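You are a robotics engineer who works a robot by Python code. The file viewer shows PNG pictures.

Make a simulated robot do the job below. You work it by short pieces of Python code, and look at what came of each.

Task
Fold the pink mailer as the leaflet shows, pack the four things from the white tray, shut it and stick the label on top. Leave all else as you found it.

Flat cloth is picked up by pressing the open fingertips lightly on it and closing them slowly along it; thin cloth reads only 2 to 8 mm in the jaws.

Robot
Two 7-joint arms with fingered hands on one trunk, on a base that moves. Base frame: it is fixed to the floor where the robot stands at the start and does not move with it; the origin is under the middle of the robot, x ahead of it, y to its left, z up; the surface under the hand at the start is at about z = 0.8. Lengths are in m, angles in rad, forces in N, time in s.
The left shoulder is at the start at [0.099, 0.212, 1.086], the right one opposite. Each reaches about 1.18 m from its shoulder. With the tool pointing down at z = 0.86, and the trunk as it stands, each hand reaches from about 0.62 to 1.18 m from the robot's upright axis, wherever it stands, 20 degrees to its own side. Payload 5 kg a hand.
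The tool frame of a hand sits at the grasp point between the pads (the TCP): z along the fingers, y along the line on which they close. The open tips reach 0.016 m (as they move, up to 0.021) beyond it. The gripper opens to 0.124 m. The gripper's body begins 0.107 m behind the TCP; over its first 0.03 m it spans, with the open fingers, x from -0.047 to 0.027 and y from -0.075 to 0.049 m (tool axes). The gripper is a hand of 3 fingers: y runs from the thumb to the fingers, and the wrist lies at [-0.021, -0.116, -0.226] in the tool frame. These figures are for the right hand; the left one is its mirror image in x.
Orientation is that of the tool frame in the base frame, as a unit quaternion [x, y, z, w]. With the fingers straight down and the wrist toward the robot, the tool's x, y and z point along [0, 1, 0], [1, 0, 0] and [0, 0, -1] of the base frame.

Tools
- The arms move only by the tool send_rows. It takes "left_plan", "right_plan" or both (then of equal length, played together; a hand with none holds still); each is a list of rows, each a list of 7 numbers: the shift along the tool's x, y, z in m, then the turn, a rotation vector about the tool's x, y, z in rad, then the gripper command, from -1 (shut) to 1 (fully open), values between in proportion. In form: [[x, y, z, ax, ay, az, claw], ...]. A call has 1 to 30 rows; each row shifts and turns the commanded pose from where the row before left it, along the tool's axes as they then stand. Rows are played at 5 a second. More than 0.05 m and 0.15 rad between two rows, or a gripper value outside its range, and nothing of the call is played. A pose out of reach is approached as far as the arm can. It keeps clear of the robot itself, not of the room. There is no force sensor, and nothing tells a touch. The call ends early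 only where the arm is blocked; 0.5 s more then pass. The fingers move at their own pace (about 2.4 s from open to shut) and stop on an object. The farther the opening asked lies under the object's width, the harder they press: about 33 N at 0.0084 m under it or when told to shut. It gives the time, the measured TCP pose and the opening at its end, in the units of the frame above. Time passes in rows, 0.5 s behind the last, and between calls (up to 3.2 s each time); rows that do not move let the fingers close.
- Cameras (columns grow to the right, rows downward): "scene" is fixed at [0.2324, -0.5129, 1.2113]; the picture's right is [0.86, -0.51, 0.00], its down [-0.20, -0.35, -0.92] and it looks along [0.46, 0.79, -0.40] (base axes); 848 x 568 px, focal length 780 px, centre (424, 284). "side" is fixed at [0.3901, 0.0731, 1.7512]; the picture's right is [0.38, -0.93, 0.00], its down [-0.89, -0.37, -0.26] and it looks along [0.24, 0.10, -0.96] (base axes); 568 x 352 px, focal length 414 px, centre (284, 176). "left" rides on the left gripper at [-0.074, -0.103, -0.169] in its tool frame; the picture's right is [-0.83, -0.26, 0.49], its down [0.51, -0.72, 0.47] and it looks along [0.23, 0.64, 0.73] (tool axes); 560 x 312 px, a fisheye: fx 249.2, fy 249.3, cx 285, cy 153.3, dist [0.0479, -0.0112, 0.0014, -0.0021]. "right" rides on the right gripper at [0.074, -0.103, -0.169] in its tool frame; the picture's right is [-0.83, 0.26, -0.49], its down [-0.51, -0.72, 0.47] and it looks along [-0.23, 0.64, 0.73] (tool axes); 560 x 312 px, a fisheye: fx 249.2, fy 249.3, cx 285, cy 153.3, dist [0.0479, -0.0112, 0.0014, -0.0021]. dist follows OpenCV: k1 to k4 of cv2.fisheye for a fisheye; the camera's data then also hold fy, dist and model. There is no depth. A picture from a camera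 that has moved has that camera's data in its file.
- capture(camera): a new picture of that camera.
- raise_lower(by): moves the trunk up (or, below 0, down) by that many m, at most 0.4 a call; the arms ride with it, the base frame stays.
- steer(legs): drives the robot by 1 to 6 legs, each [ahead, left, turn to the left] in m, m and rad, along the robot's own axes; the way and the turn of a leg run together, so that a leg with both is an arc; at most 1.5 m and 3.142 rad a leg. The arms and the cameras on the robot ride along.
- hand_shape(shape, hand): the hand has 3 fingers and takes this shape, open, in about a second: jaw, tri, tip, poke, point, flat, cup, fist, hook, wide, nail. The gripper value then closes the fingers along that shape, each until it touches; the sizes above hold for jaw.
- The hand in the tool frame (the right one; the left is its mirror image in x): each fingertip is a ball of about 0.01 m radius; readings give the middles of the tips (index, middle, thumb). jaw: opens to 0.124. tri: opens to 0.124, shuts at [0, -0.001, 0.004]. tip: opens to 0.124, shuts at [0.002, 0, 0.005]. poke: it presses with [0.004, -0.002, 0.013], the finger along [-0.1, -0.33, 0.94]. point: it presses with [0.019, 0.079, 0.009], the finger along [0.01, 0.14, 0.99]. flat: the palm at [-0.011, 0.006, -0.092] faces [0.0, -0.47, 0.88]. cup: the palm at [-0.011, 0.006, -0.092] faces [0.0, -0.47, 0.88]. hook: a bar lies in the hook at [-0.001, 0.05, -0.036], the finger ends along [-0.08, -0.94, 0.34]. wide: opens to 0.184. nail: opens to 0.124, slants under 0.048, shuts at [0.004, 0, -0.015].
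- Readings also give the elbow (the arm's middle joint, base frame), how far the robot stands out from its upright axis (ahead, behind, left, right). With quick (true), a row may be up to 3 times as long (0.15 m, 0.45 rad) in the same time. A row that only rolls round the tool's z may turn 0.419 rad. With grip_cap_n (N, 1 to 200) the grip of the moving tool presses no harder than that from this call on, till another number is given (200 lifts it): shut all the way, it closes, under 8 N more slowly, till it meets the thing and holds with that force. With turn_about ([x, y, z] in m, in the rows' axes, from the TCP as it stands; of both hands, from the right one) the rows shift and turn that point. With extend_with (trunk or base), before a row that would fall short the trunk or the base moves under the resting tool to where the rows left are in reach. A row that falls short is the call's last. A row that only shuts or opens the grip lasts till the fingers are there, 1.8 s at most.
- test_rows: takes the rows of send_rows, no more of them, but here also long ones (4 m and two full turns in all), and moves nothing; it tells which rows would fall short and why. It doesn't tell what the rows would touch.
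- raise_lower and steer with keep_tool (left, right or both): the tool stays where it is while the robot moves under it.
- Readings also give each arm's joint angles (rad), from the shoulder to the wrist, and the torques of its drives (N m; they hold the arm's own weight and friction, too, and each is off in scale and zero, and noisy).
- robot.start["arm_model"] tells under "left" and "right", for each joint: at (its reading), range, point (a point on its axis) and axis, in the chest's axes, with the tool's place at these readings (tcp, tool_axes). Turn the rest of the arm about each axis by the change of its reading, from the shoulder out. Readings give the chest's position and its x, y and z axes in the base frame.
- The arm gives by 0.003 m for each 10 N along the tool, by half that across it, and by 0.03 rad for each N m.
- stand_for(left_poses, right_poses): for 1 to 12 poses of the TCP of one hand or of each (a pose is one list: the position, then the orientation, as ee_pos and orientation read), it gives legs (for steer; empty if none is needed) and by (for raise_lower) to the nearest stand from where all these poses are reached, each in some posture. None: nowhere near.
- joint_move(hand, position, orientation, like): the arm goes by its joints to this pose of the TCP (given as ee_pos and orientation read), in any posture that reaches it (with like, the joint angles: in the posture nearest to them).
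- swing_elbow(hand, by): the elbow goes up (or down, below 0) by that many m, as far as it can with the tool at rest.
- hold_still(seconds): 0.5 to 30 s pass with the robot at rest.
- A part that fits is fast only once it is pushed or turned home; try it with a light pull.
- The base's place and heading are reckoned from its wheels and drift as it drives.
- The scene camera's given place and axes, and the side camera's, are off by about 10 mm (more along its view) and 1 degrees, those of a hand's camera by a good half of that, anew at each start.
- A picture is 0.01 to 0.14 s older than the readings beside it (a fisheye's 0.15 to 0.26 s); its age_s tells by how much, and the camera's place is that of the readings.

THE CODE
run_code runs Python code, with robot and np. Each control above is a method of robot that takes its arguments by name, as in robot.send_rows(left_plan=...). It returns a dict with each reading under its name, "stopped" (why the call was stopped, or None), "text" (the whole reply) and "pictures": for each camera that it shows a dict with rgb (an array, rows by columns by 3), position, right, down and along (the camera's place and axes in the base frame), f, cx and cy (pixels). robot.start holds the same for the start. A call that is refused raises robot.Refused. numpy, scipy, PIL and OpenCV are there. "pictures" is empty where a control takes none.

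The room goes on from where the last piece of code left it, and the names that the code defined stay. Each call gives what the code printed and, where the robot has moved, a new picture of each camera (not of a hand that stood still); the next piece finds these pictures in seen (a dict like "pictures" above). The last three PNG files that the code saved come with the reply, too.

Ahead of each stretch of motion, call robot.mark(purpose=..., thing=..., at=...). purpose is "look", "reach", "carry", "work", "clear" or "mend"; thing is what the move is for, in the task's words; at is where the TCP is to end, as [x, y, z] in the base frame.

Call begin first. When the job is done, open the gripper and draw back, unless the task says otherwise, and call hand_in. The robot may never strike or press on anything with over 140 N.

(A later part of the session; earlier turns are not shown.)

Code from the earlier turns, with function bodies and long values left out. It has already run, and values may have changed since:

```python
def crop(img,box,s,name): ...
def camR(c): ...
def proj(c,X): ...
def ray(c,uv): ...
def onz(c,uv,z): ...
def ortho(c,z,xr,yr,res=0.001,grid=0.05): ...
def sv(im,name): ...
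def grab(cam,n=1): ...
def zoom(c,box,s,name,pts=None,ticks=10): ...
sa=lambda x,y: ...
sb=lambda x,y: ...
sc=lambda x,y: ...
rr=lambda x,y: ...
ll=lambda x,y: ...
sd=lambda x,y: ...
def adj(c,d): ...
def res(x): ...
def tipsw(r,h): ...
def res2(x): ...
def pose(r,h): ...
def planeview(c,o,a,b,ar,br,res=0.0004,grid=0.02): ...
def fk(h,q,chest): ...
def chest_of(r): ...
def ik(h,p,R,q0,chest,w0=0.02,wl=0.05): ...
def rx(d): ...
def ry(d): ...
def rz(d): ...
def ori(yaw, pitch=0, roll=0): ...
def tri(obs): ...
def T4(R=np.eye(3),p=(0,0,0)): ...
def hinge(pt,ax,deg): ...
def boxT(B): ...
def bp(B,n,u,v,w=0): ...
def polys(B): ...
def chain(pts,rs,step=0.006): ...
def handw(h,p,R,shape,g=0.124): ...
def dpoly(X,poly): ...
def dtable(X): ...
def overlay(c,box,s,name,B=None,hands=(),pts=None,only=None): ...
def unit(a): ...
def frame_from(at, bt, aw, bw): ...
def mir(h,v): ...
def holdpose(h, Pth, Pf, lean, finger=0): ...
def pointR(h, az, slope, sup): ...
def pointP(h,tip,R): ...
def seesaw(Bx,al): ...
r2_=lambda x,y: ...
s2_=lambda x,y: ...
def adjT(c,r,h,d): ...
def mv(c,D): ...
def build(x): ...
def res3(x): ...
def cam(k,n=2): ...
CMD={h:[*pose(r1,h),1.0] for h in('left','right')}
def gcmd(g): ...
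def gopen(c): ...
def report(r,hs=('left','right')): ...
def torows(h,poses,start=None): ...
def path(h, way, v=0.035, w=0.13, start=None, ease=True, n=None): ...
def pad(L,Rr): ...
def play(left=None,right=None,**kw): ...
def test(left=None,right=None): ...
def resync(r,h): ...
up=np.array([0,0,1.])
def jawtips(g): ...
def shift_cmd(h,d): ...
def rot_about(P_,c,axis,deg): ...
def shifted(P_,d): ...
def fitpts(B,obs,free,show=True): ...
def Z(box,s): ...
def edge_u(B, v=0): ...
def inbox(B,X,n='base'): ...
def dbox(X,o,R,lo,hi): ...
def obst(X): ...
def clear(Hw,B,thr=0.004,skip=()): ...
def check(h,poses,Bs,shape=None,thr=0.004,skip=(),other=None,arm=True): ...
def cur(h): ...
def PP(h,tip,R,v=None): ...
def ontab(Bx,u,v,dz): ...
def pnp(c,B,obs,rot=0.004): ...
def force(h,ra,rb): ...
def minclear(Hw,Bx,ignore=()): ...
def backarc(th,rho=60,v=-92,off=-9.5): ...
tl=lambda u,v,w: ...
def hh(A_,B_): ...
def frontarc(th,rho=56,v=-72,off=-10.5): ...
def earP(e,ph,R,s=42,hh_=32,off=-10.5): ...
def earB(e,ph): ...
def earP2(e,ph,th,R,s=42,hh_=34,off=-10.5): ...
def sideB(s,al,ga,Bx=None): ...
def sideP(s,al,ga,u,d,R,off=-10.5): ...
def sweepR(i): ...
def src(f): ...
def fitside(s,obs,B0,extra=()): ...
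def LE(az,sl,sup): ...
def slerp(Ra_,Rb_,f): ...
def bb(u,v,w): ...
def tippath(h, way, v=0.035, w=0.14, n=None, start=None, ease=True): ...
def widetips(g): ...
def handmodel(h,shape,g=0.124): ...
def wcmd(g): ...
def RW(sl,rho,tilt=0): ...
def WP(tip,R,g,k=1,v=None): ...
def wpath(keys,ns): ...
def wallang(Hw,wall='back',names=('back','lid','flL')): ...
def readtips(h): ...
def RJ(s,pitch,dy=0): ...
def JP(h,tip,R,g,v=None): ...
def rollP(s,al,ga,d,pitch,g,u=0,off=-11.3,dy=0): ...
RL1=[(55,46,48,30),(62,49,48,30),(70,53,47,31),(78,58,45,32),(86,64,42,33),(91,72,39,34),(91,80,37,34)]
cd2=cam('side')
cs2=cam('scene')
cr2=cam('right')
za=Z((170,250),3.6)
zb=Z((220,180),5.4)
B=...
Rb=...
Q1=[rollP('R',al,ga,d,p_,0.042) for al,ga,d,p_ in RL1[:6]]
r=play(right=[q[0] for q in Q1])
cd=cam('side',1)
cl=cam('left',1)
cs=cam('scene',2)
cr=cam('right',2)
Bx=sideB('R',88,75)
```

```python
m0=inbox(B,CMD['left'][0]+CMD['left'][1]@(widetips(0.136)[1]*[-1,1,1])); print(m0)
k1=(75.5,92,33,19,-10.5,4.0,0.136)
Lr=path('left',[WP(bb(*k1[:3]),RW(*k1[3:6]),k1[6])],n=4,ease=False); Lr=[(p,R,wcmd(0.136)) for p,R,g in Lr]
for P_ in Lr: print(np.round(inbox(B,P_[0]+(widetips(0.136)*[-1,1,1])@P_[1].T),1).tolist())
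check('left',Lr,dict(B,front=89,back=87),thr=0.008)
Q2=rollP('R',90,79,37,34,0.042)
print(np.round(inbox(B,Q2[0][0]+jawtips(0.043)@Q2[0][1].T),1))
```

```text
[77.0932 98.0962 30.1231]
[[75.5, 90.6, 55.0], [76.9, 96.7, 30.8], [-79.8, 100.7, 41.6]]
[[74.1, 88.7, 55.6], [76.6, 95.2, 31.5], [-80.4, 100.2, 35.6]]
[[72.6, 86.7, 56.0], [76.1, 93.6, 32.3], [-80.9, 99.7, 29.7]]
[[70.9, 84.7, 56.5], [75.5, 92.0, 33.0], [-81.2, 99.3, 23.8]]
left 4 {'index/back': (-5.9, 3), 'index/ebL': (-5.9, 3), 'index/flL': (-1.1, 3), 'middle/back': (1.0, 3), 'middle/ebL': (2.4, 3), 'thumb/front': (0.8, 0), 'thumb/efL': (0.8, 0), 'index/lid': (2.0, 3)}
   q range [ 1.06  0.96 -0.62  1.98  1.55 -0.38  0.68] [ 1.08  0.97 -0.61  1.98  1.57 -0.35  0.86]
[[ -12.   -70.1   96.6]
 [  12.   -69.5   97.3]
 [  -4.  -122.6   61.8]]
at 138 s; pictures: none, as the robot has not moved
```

```python
k1=(78.5,92,33,19,-10.5,2.8,0.136)
Lr=path('left',[WP(bb(*k1[:3]),RW(*k1[3:6]),k1[6])],n=4,ease=False); Lr=[(p,R,wcmd(0.136)) for p,R,g in Lr]
Q2=rollP('R',91,80,38,34,0.042); P2=(Q2[0][0]+rz(B['yaw'])@np.array([0,0.001,0]),)+Q2[0][1:]
r=play(left=Lr,right=[P2]); print(r['left_fingertips']); print(np.round(inbox(B,tipsw(r,'right')),1),np.round(inbox(B,tipsw(r,'left')),1))
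```

```text
left p [0.4578 0.1151 0.8372] err mm [-0.2  0.1 -0. ] deg [-0.   0.   0.1] w 0.1377 q [ 1.06  0.96 -0.62  1.99  1.5  -0.33  0.75] tq [25.44, 20.52, 21.23, 9.52, 0.06, 2.48, -0.03]
right p [ 0.4689 -0.0718  0.8844] err mm [ 1.5 -0.6  0.5] deg [-0.1  0.  -0.1] w 0.0406 q [ 1.52  0.69 -0.7   1.61  2.09 -1.24 -1.03] tq [54.52, 9.94, 16.09, 9.18, 1.02, 0.58, 0.1]
t 140.5 stopped None chest [-0.1933, -0.0013, 1.0991]
[[-0.0075, 0.0749, 0.0017], [0.0155, 0.072, 0.0031], [0.001, -0.073, 0.0003]]
[[ -10.9  -66.    96.7]
 [  13.4  -66.8   95.1]
 [  -2.8 -119.4   61.8]] [[ 71.6  84.6  54.4]
 [ 72.7  90.9  32.1]
 [-72.7  95.3  22.5]]
at 140 s; pictures: scene, right, left, side
```

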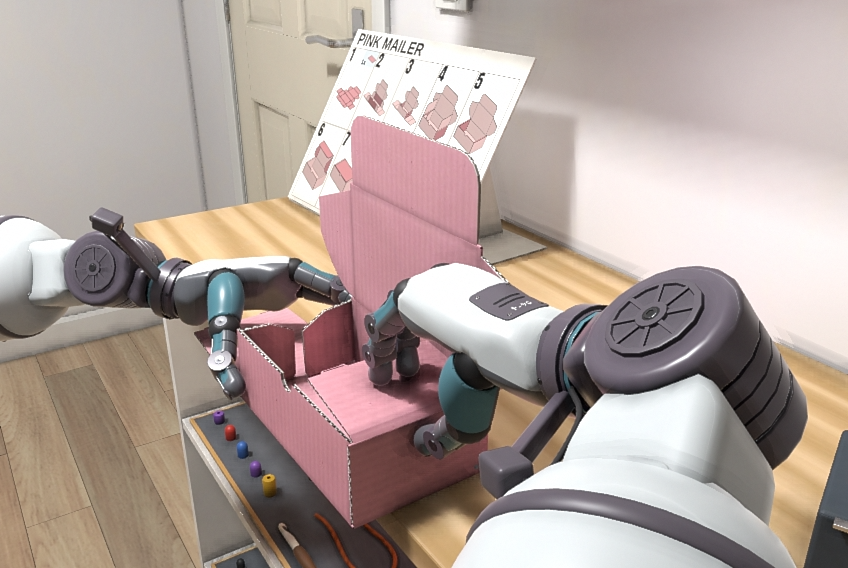

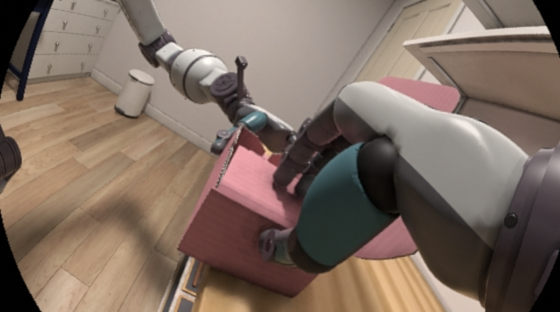

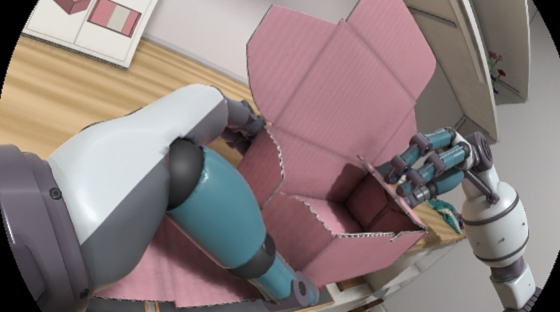

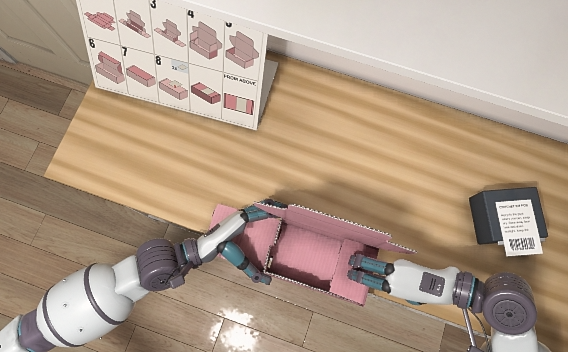

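```python
cs=cam('scene',2); cd=cam('side',2); cr=cam('right',2)
Bx=dict(sideB('R',91,80),front=90,back=90)
overlay(cs,(200,280,520,540),3.5,'a.png',B=Bx,only=('front','outR','topR','inR','back','base'))
overlay(cd,(220,180,420,320),5.4,'b.png',B=Bx)
zoom(cr,(170,110,330,280),6,'c.png')
```

```text
at 140 s; pictures: a.png, b.png, c.png
```

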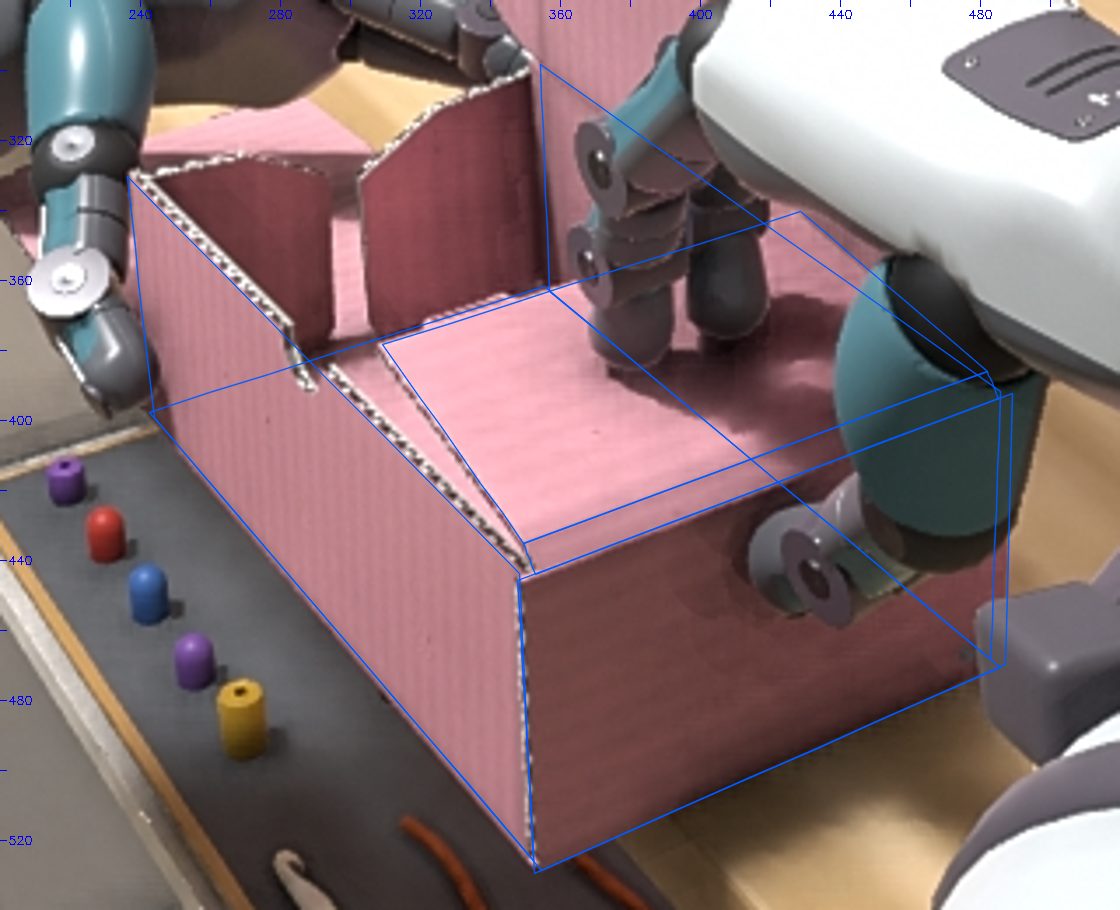

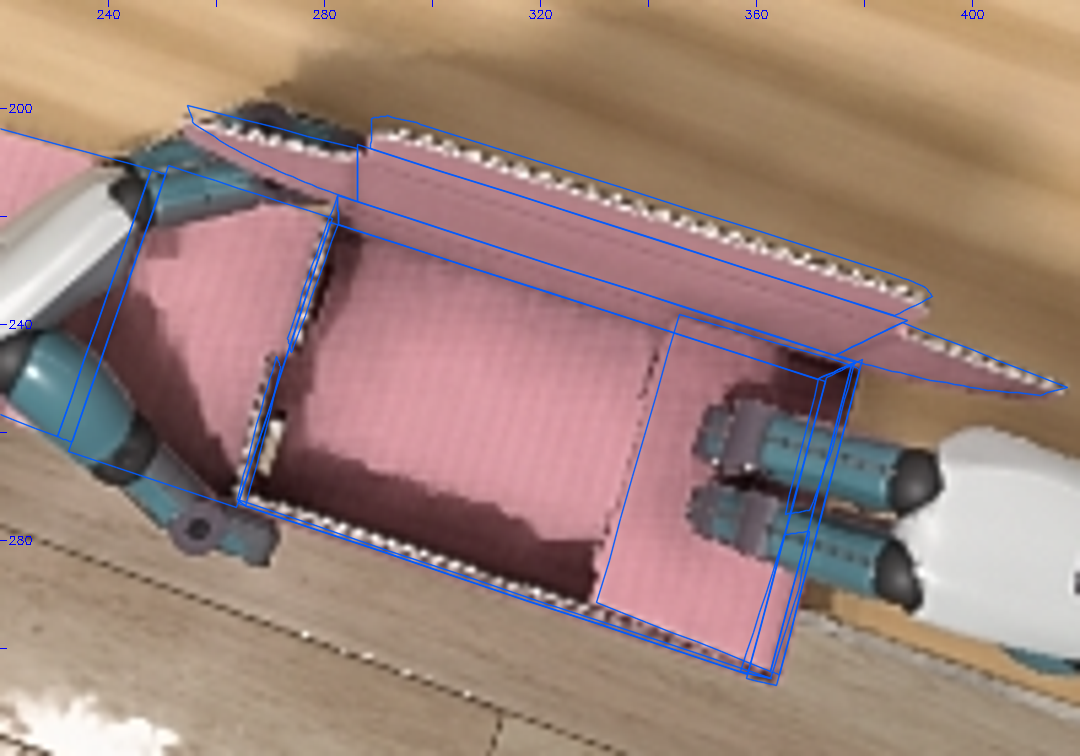

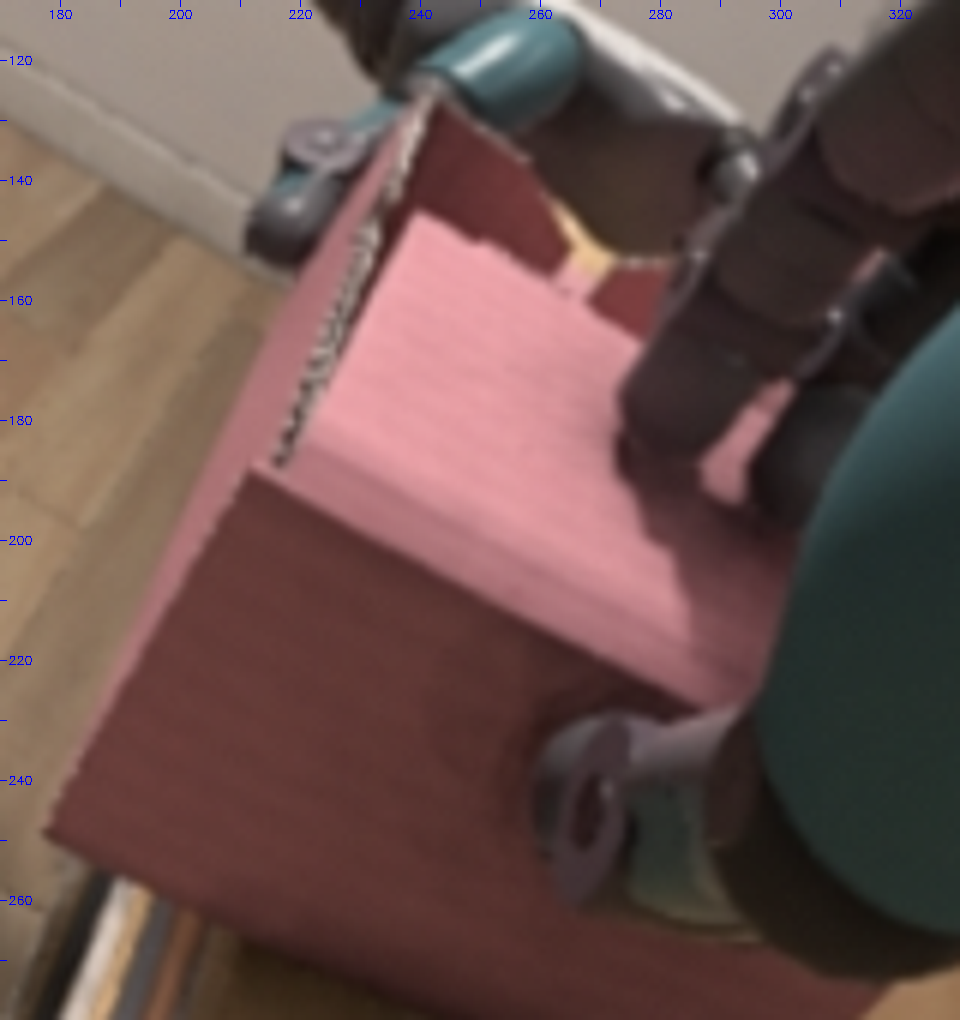

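```python
from scipy.optimize import brentq
def rollT(s,ga,pitch,g,al=91,vt=120.3,u=0):
    sg=1 if s=='L' else -1
    def f(d):
        P_=rollP(s,al,ga,d,pitch,g,u)[0]; return sg*inbox(B,P_[0]+P_[1]@jawtips(g)[2])[1]-vt
    d=brentq(f,5,90); P_,Bx=rollP(s,al,ga,d,pitch,g,u); return P_,Bx,d
Q3=[rollT('R',ga,p_,0.042) for ga,p_ in((88,30),(97,25),(106,19),(115,12),(124,6),(132,0))]
for q in Q3: print(round(q[2]),np.round(inbox(B,q[0][0]+jawtips(0.042)@q[0][1].T))[[0,2]].tolist())
check('right',[q[0] for q in Q3],[q[1] for q in Q3],thr=0.006)
r0=r
r=play(left=[(CMD['left'][0],CMD['left'][1],wcmd(0.141))],right=[q[0] for q in Q3]); print(force('right',r0,r),np.round(inbox(B,tipsw(r,'right')),1),np.round(inbox(B,tipsw(r,'left')),1))
cs=cam('scene',1); cd=cam('side',1); cl=cam('left',1)
Bx=dict(Q3[-1][1],front=90,back=90)
overlay(cs,(200,280,520,540),3.5,'a.png',B=Bx,only=('front','outR','topR','inR','back','base'))
overlay(cd,(220,180,420,320),5.4,'b.png',B=Bx)
overlay(cl,(260,110,460,290),5,'c.png',B=Bx)
```

```text
37 [[-12.0, -66.0, 90.0], [-4.0, -120.0, 59.0]]
38 [[-12.0, -64.0, 83.0], [-4.0, -120.0, 58.0]]
39 [[-12.0, -62.0, 76.0], [-4.0, -120.0, 57.0]]
42 [[-12.0, -60.0, 69.0], [-4.0, -120.0, 56.0]]
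45 [[-12.0, -59.0, 60.0], [-4.0, -120.0, 54.0]]
49 [[-12.0, -58.0, 51.0], [-4.0, -120.0, 51.0]]
right 6 {'index/inR': (-0.6, 5), 'middle/inR': (0.1, 0), 'thumb/efR': (0.9, 4), 'thumb/ebR': (3.7, 5), 'thumb/outR': (1.2, 4), 'thumb/topR': (2.5, 5)}
   q range [ 1.55  0.65 -0.99  1.62  1.7  -1.43 -0.99] [ 1.79  0.69 -0.73  1.66  2.04 -1.26 -0.73]
left p [0.4587 0.1151 0.8363] err mm [ 0.7  0.1 -0.9] deg [-0.1  0.1  0.4] w 0.141 q [ 1.06  0.96 -0.62  1.99  1.49 -0.32  0.76] tq [23.84, 21.62, 21.03, 9.45, 0.15, 2.15, -0.27]
right p [ 0.4687 -0.0674  0.8579] err mm [ 1.7 -1.9  0.4] deg [-0.   0.1 -0.1] w 0.0403 q [ 1.79  0.65 -0.98  1.66  1.7  -1.44 -0.73] tq [57.32, 5.55, 17.55, 5.21, 0.59, 0.52, 0.01]
t 142.2 stopped None chest [-0.1931, -0.0005, 1.098]
[-1.9  1.4 -1.1] [[ -10.8  -58.8   51.6]
 [  14.2  -59.3   50.7]
 [  -2.7 -122.6   52.4]] [[ 73.8  86.3  55.1]
 [ 74.6  92.   32.2]
 [-71.9  96.   20.7]]
at 142 s; pictures: scene, right, left, side, a.png, b.png, c.png
```

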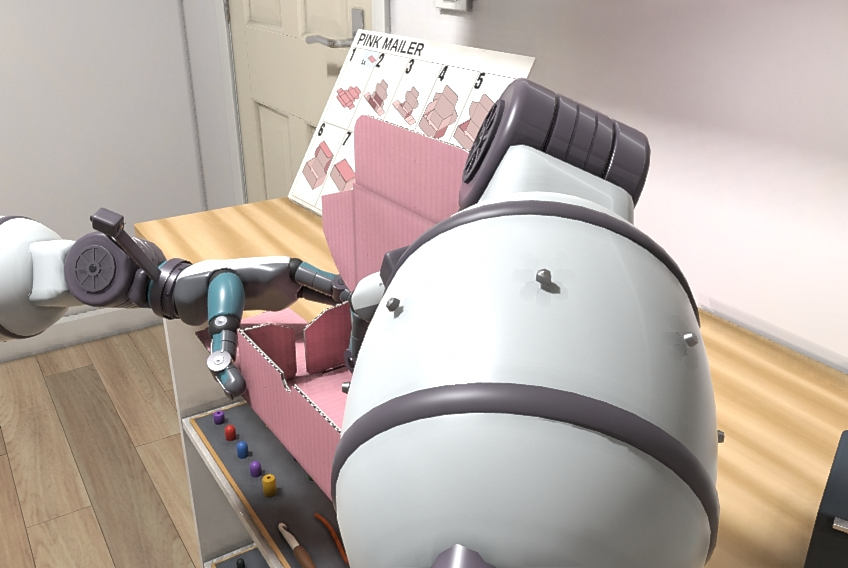

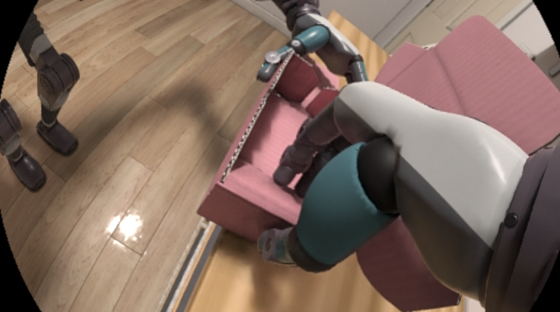

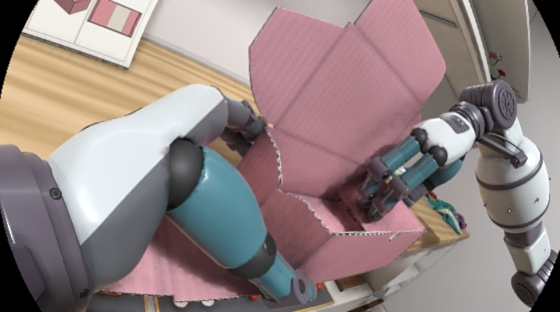

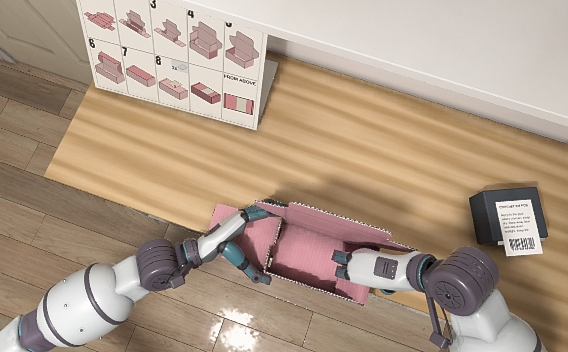

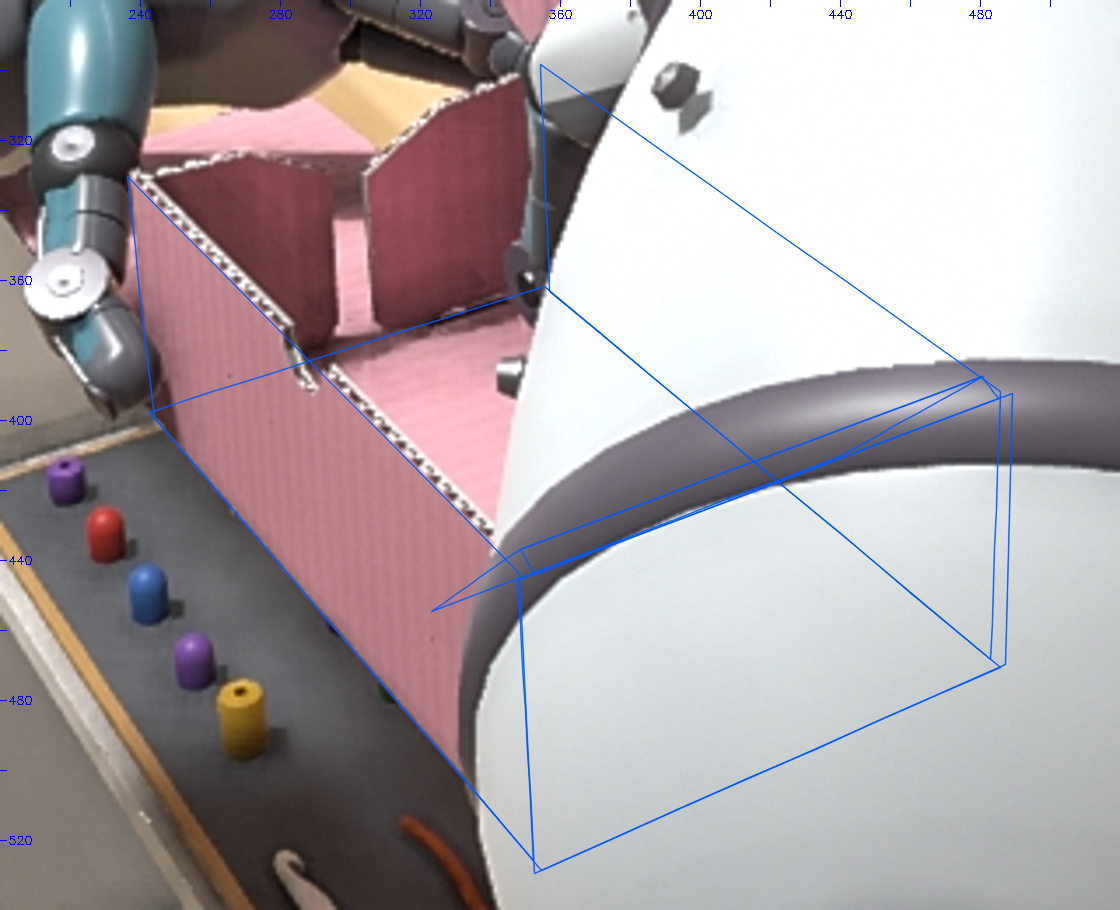

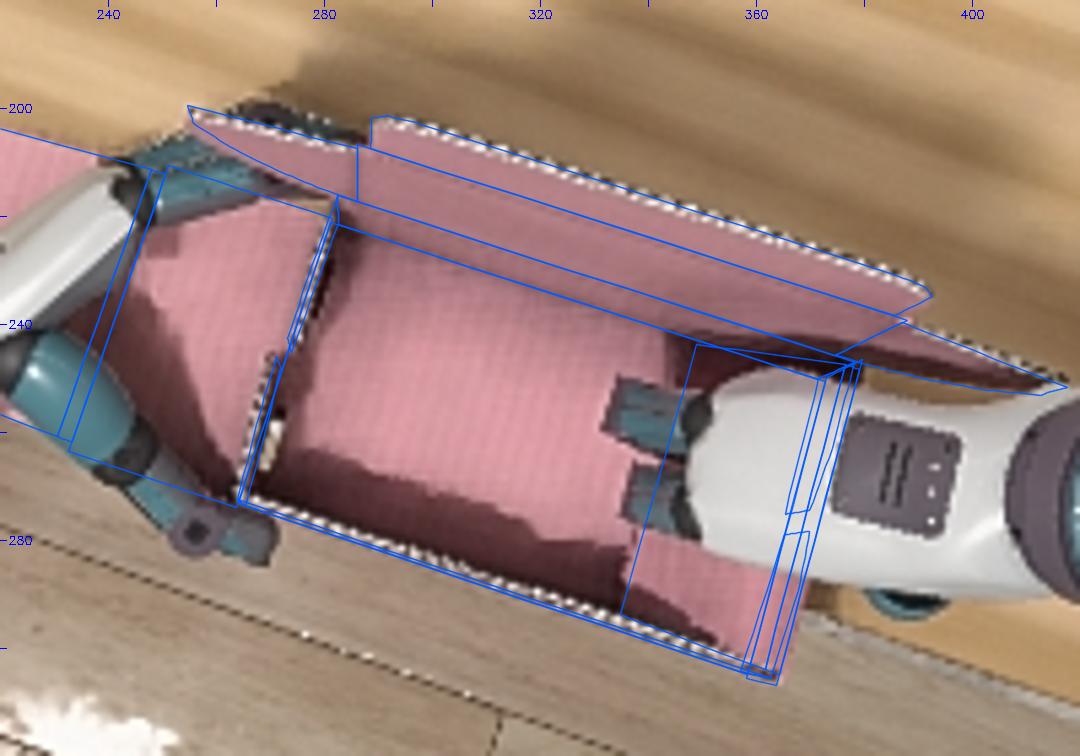

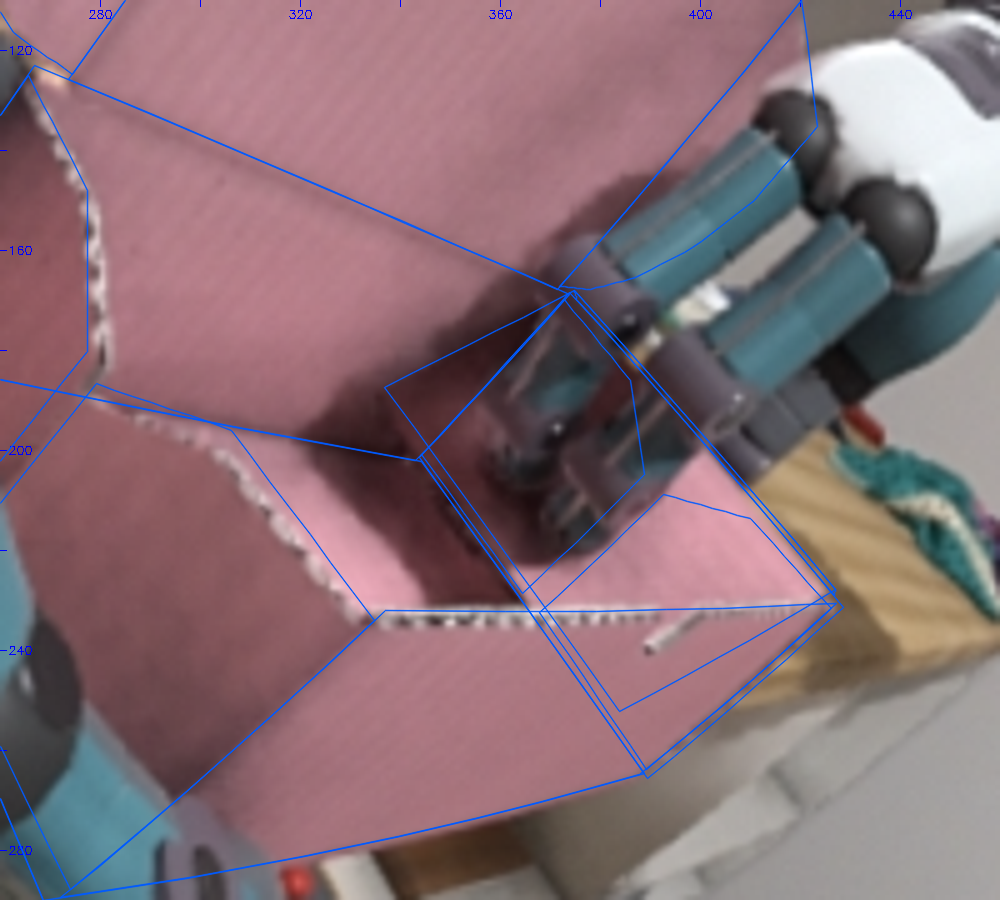

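```python
def pinchP(s,vf,w,cmd=None,u=0,pitch=0,vt=120.3):
    sg=1 if s=='L' else -1; g=(vt-vf-20.5)/1000; P_=JP('left' if sg>0 else 'right',bb(u,sg*vf,w),RJ(s,pitch),g)
    return (P_[0],P_[1],P_[2] if cmd is None else cmd)
Q4=[pinchP('R',a,b) for a,b in((63,45),(68,40),(73,35),(78,31))]
print([round(gopen(q[2]),4) for q in Q4])
r=play(right=Q4); print(force('right',r0,r),np.round(inbox(B,tipsw(r,'right')),1),np.round(inbox(B,tipsw(r,'left')),1))
```

```text
[0.0368, 0.0318, 0.0268, 0.0218]
right p [ 0.4682 -0.075   0.8361] err mm [ 0.5  0.5 -1.4] deg [-0.   0.1 -0.1] w 0.0319 q [ 1.76  0.66 -0.98  1.66  1.69 -1.42 -0.76] tq [57.66, 4.13, 17.97, 6.63, 0.63, 0.75, 0.03]
t 143.6 stopped None chest [-0.1931, -0.0004, 1.098]
[-2.1  0.3 -1.2] [[ -10.9  -77.3   31.6]
 [  12.6  -74.4   31.1]
 [  -3.9 -118.8   32.4]] [[ 71.9  86.4  54.7]
 [ 74.5  92.   32.3]
 [-72.   96.4  20.7]]
at 144 s; pictures: scene, right, side
```

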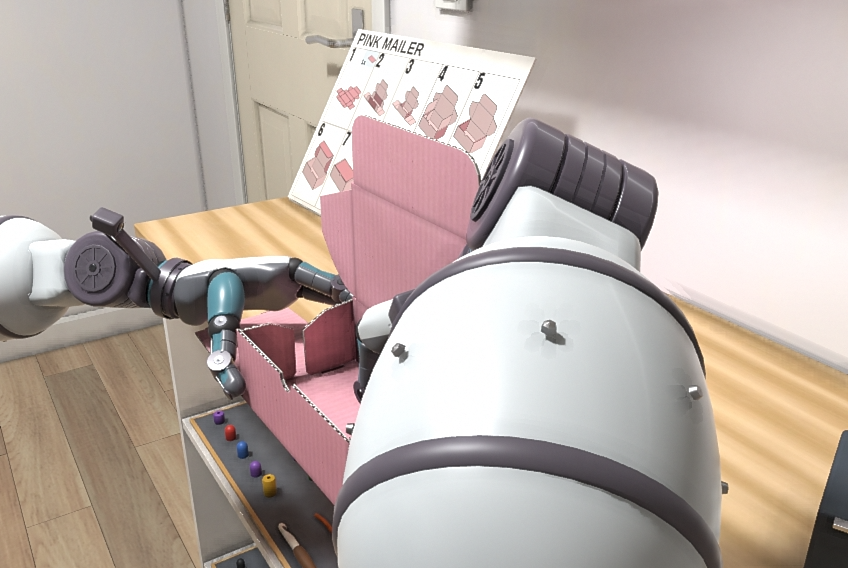

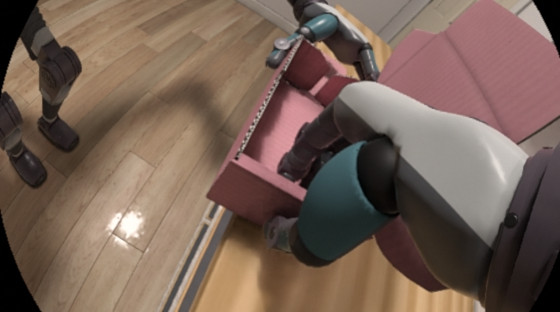

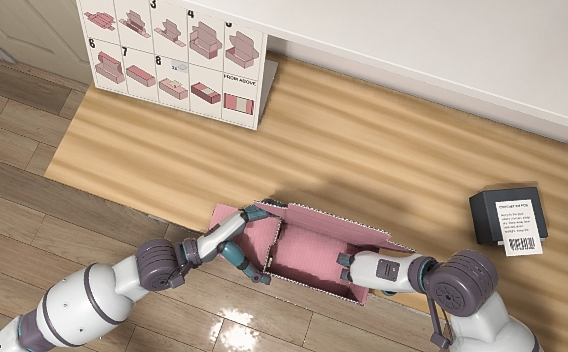

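```python
Q4=[pinchP('R',83,27),pinchP('R',88,24),pinchP('R',90.5,22,-1.0),pinchP('R',90.5,21,-1.0),pinchP('R',90.5,21,-1.0)]
r=play(right=Q4); print(force('right',r0,r),np.round(inbox(B,tipsw(r,'right')),1),np.round(inbox(B,tipsw(r,'left')),1))
print(r['text'][-600:])
```

```text
right p [ 0.4693 -0.0803  0.8337] err mm [1.2 1.5 6.2] deg [0.2 0.  0. ] w 0.0122 q [ 1.75  0.67 -0.98  1.65  1.69 -1.42 -0.77] tq [46.08, 5.98, 10.92, 4.21, -0.06, -0.28, -0.32]
t 146.2 stopped None chest [-0.194, 0.0012, 1.0973]
[-0.1 -1.3 12.9] [[ -11.7  -90.5   28.1]
 [  11.9  -90.6   28.8]
 [  -2.6 -114.3   30.8]] [[ 73.8  88.3  57.3]
 [ 73.7  92.9  33.6]
 [-68.1  96.9  25.3]]
ht_fingertips: [[0.009, 0.0132, 0.0041], [-0.0146, 0.0131, 0.0034], [-0.0001, -0.0106, 0.0013]]
right_joint angles: [1.754, 0.668, -0.977, 1.653, 1.693, -1.421, -0.77]
right_joint torques: [46.08, 5.98, 10.92, 4.21, -0.06, -0.28, -0.32]
right_elbow: [0.187, -0.4845, 0.9347]
right joints allow a turn about the tool's z of: [3.491, -2.443]
trunk travel left (down, up): [-0.275, 0.289]
robot x, y, heading: [-0.2766, -0.0016, 0.002]
stands out: [0.833, 0.298, 0.689, 0.581]
chest position: [-0.194, 0.0012, 1.0973]
chest axes: [[0.808, -0.0001, -0.5891], [0.0, 1.0, -0.0003], [0.5891, 0.0002, 0.808]]
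at 146 s; pictures: scene, right, side
```

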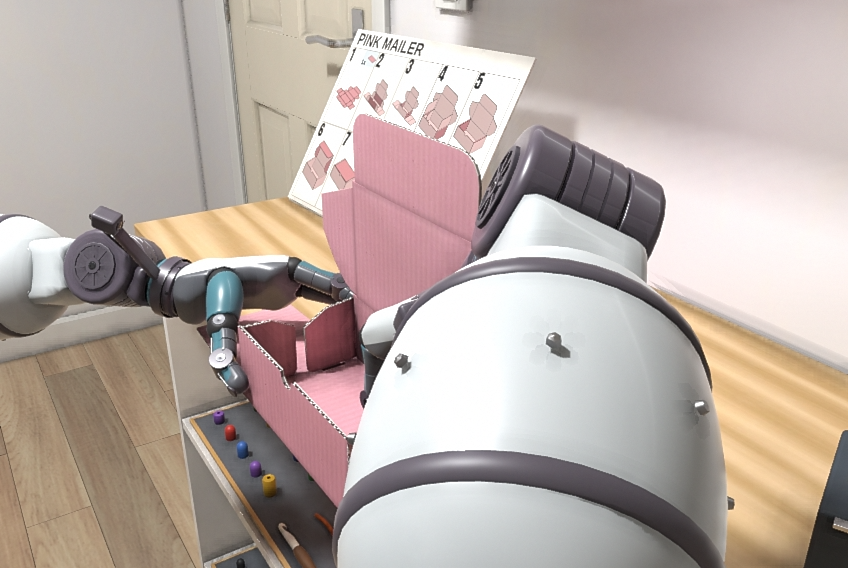

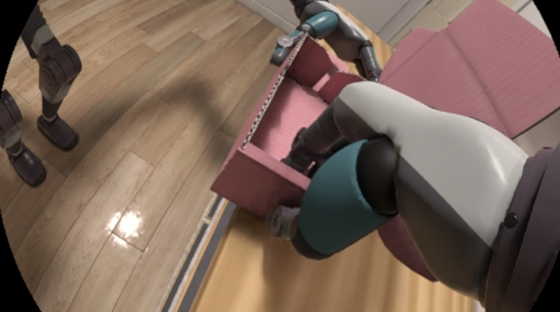

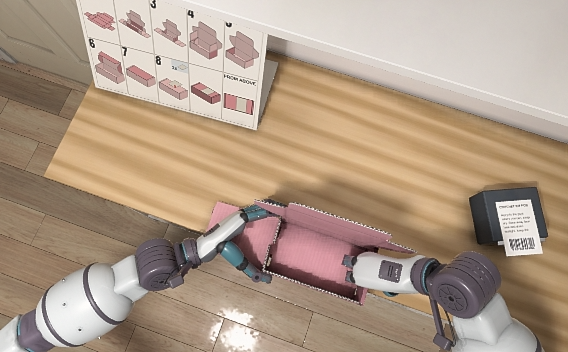

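```python
print(r['text'][:420]); print([k for k in r])
cd=cam('side',3); cl=cam('left',3); cr=cam('right',3)
Bx=dict(sideB('R',91,180),front=90,back=90)
zoom(cd,(300,220,400,320),9,'b.png')
zoom(cl,(290,130,450,280),6.5,'c.png')
zoom(cr,(200,100,340,240),7,'a.png')
```

```text
time: 146.2
left_ee_pos: [0.4577, 0.1167, 0.8378]
left_orientation: [0.603, 0.547, -0.356, 0.458]
left_grip_width: 0.1397
left_shape: wide
left_fingertips: [[-0.0087, 0.0773, -0.0013], [0.0149, 0.0731, 0.0021], [-0.0002, -0.0682, -0.0001]]
left_joint angles: [1.066, 0.96, -0.62, 1.984, 1.513, -0.332, 0.747]
left_joint torques: [24.45, 19.11, 20.45, 9.81, 0.0, 2.36, -0.28]
left_elbow: [-0.0266, 0.5896, 0.8362]
right_e
['stopped', 'text', 'time', 'left_ee_pos', 'left_orientation', 'left_grip_width', 'left_shape', 'left_fingertips', 'left_joint angles', 'left_joint torques', 'left_elbow', 'right_ee_pos', 'right_orientation', 'right_grip_width', 'right_shape', 'right_fingertips', 'right_joint angles', 'right_joint torques', 'right_elbow', "right joints allow a turn about the tool's z of", 'trunk travel left (down, up)', 'robot x, y, heading', 'stands out', 'chest position', 'chest axes', 'pictures']
at 146 s; pictures: b.png, c.png, a.png
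```

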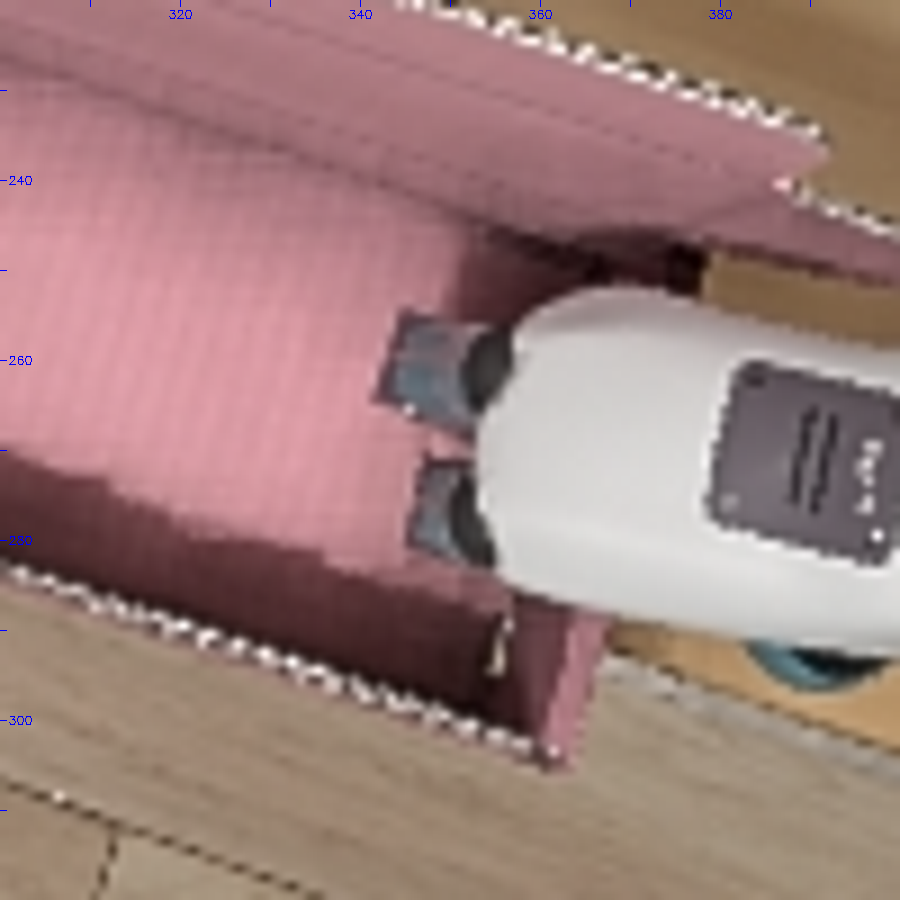

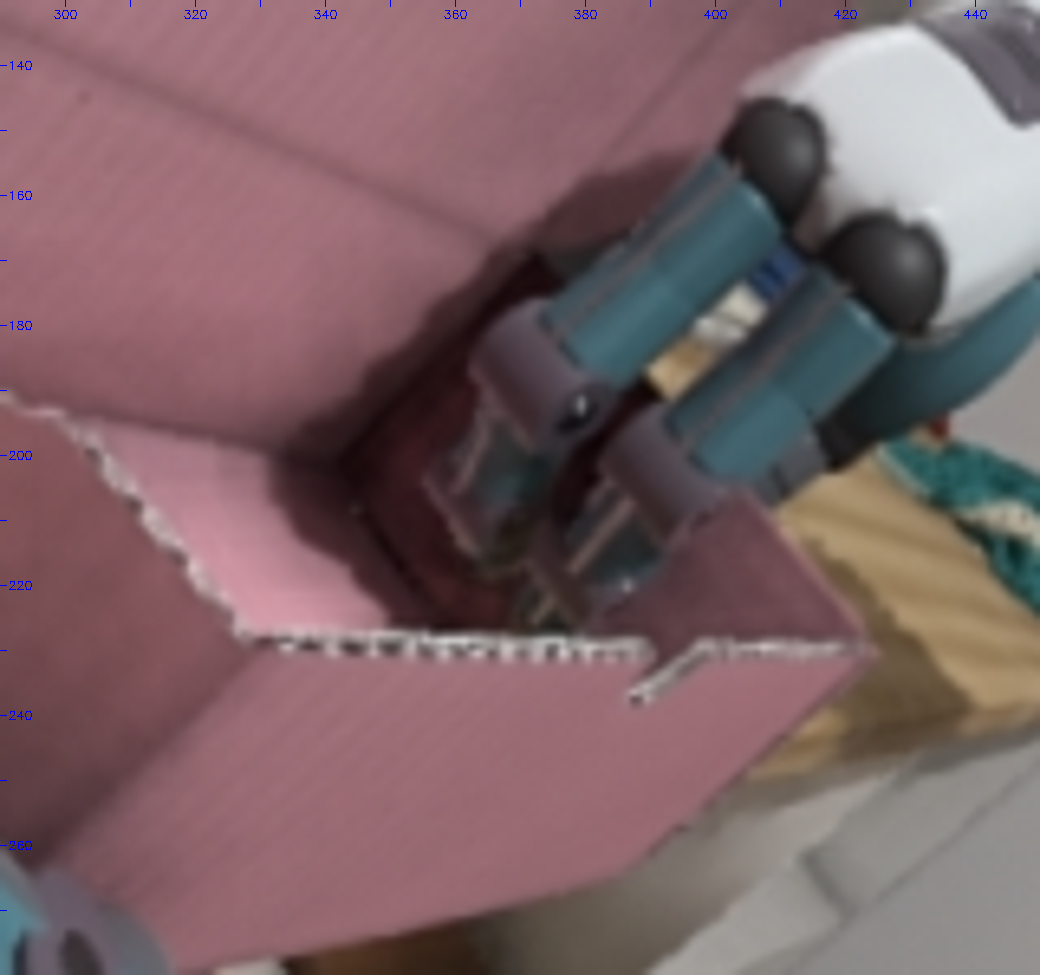

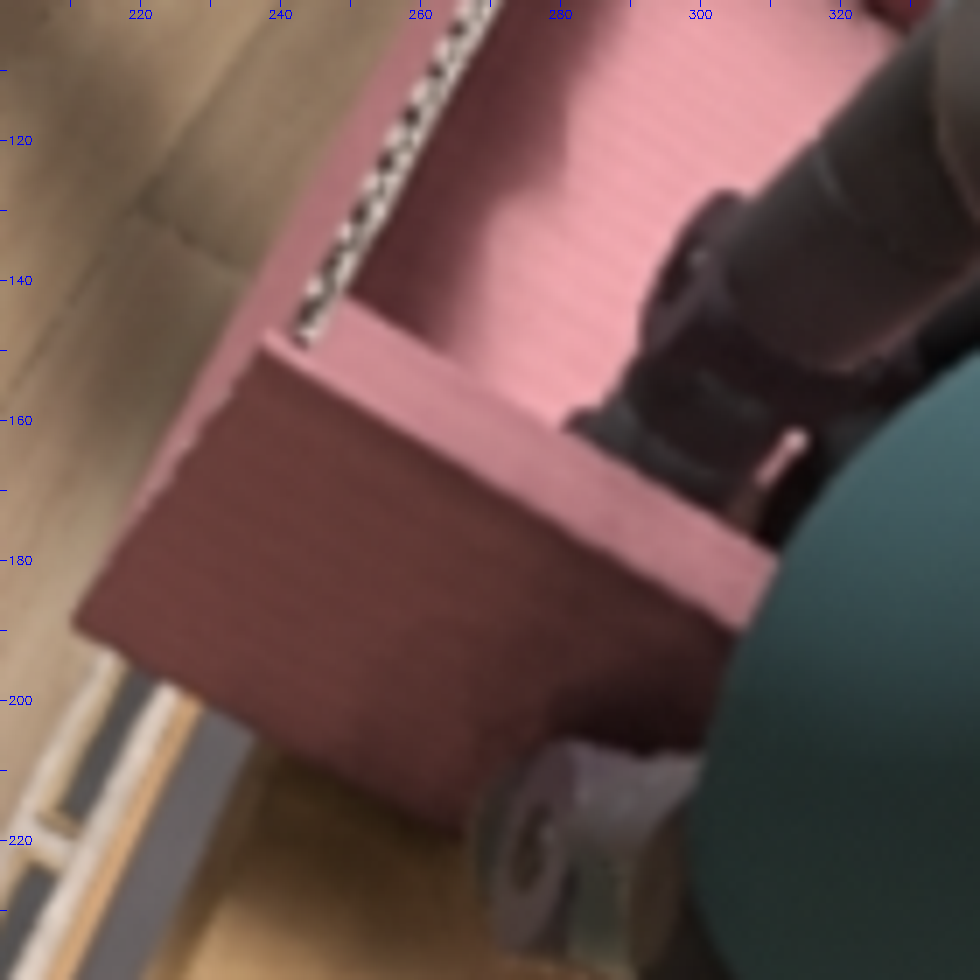

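```python
robot.mark(purpose='work',thing='right side wall of the pink mailer (check that the tabs hold)',at=(CMD['right'][0]+up*0.006).tolist())
p_,R_,_=CMD['right']
r=play(right=[(p_+up*0.003,R_,gcmd(0.03)),(p_+up*0.006,R_,gcmd(0.03)),(p_+up*0.008,R_,gcmd(0.03))]); print(np.round(inbox(B,tipsw(r,'right')),1))
```

```text
right p [ 0.4689 -0.0807  0.8353] err mm [ 0.8  1.1 -0.2] deg [-0.   0.2  0.1] w 0.0326 q [ 1.76  0.67 -0.98  1.65  1.69 -1.43 -0.77] tq [59.36, 6.19, 17.71, 5.87, 0.67, 0.5, 0.01]
t 147.3 stopped None chest [-0.1928, -0.0008, 1.097]
[[ -11.9  -78.6   29.9]
 [  12.5  -78.    29.1]
 [  -2.9 -128.9   31.2]]
at 147 s; pictures: scene, right, side
```

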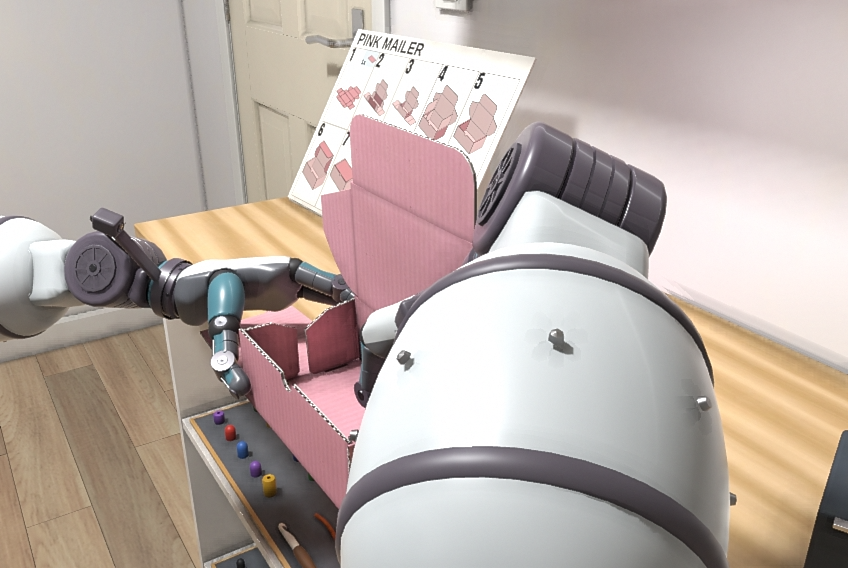

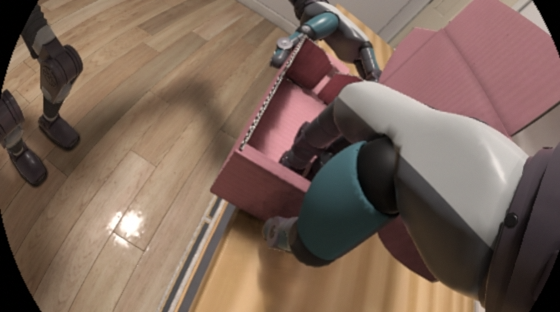

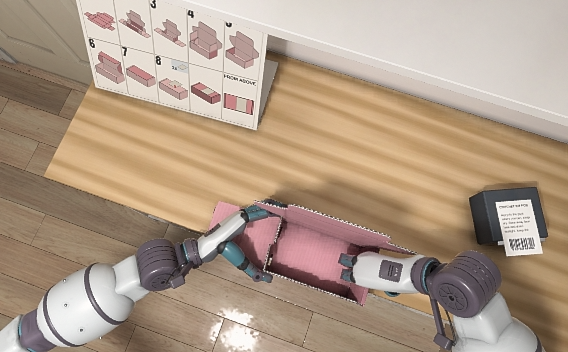

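```python
cd=cam('side',3); cl=cam('left',3); cr=cam('right',3)
zoom(cd,(300,220,400,320),9,'b.png')
overlay(cl,(290,130,450,280),6.5,'c.png',B=Bx,only=('inR','base'))
```

```text
at 147 s; pictures: b.png, c.png
```

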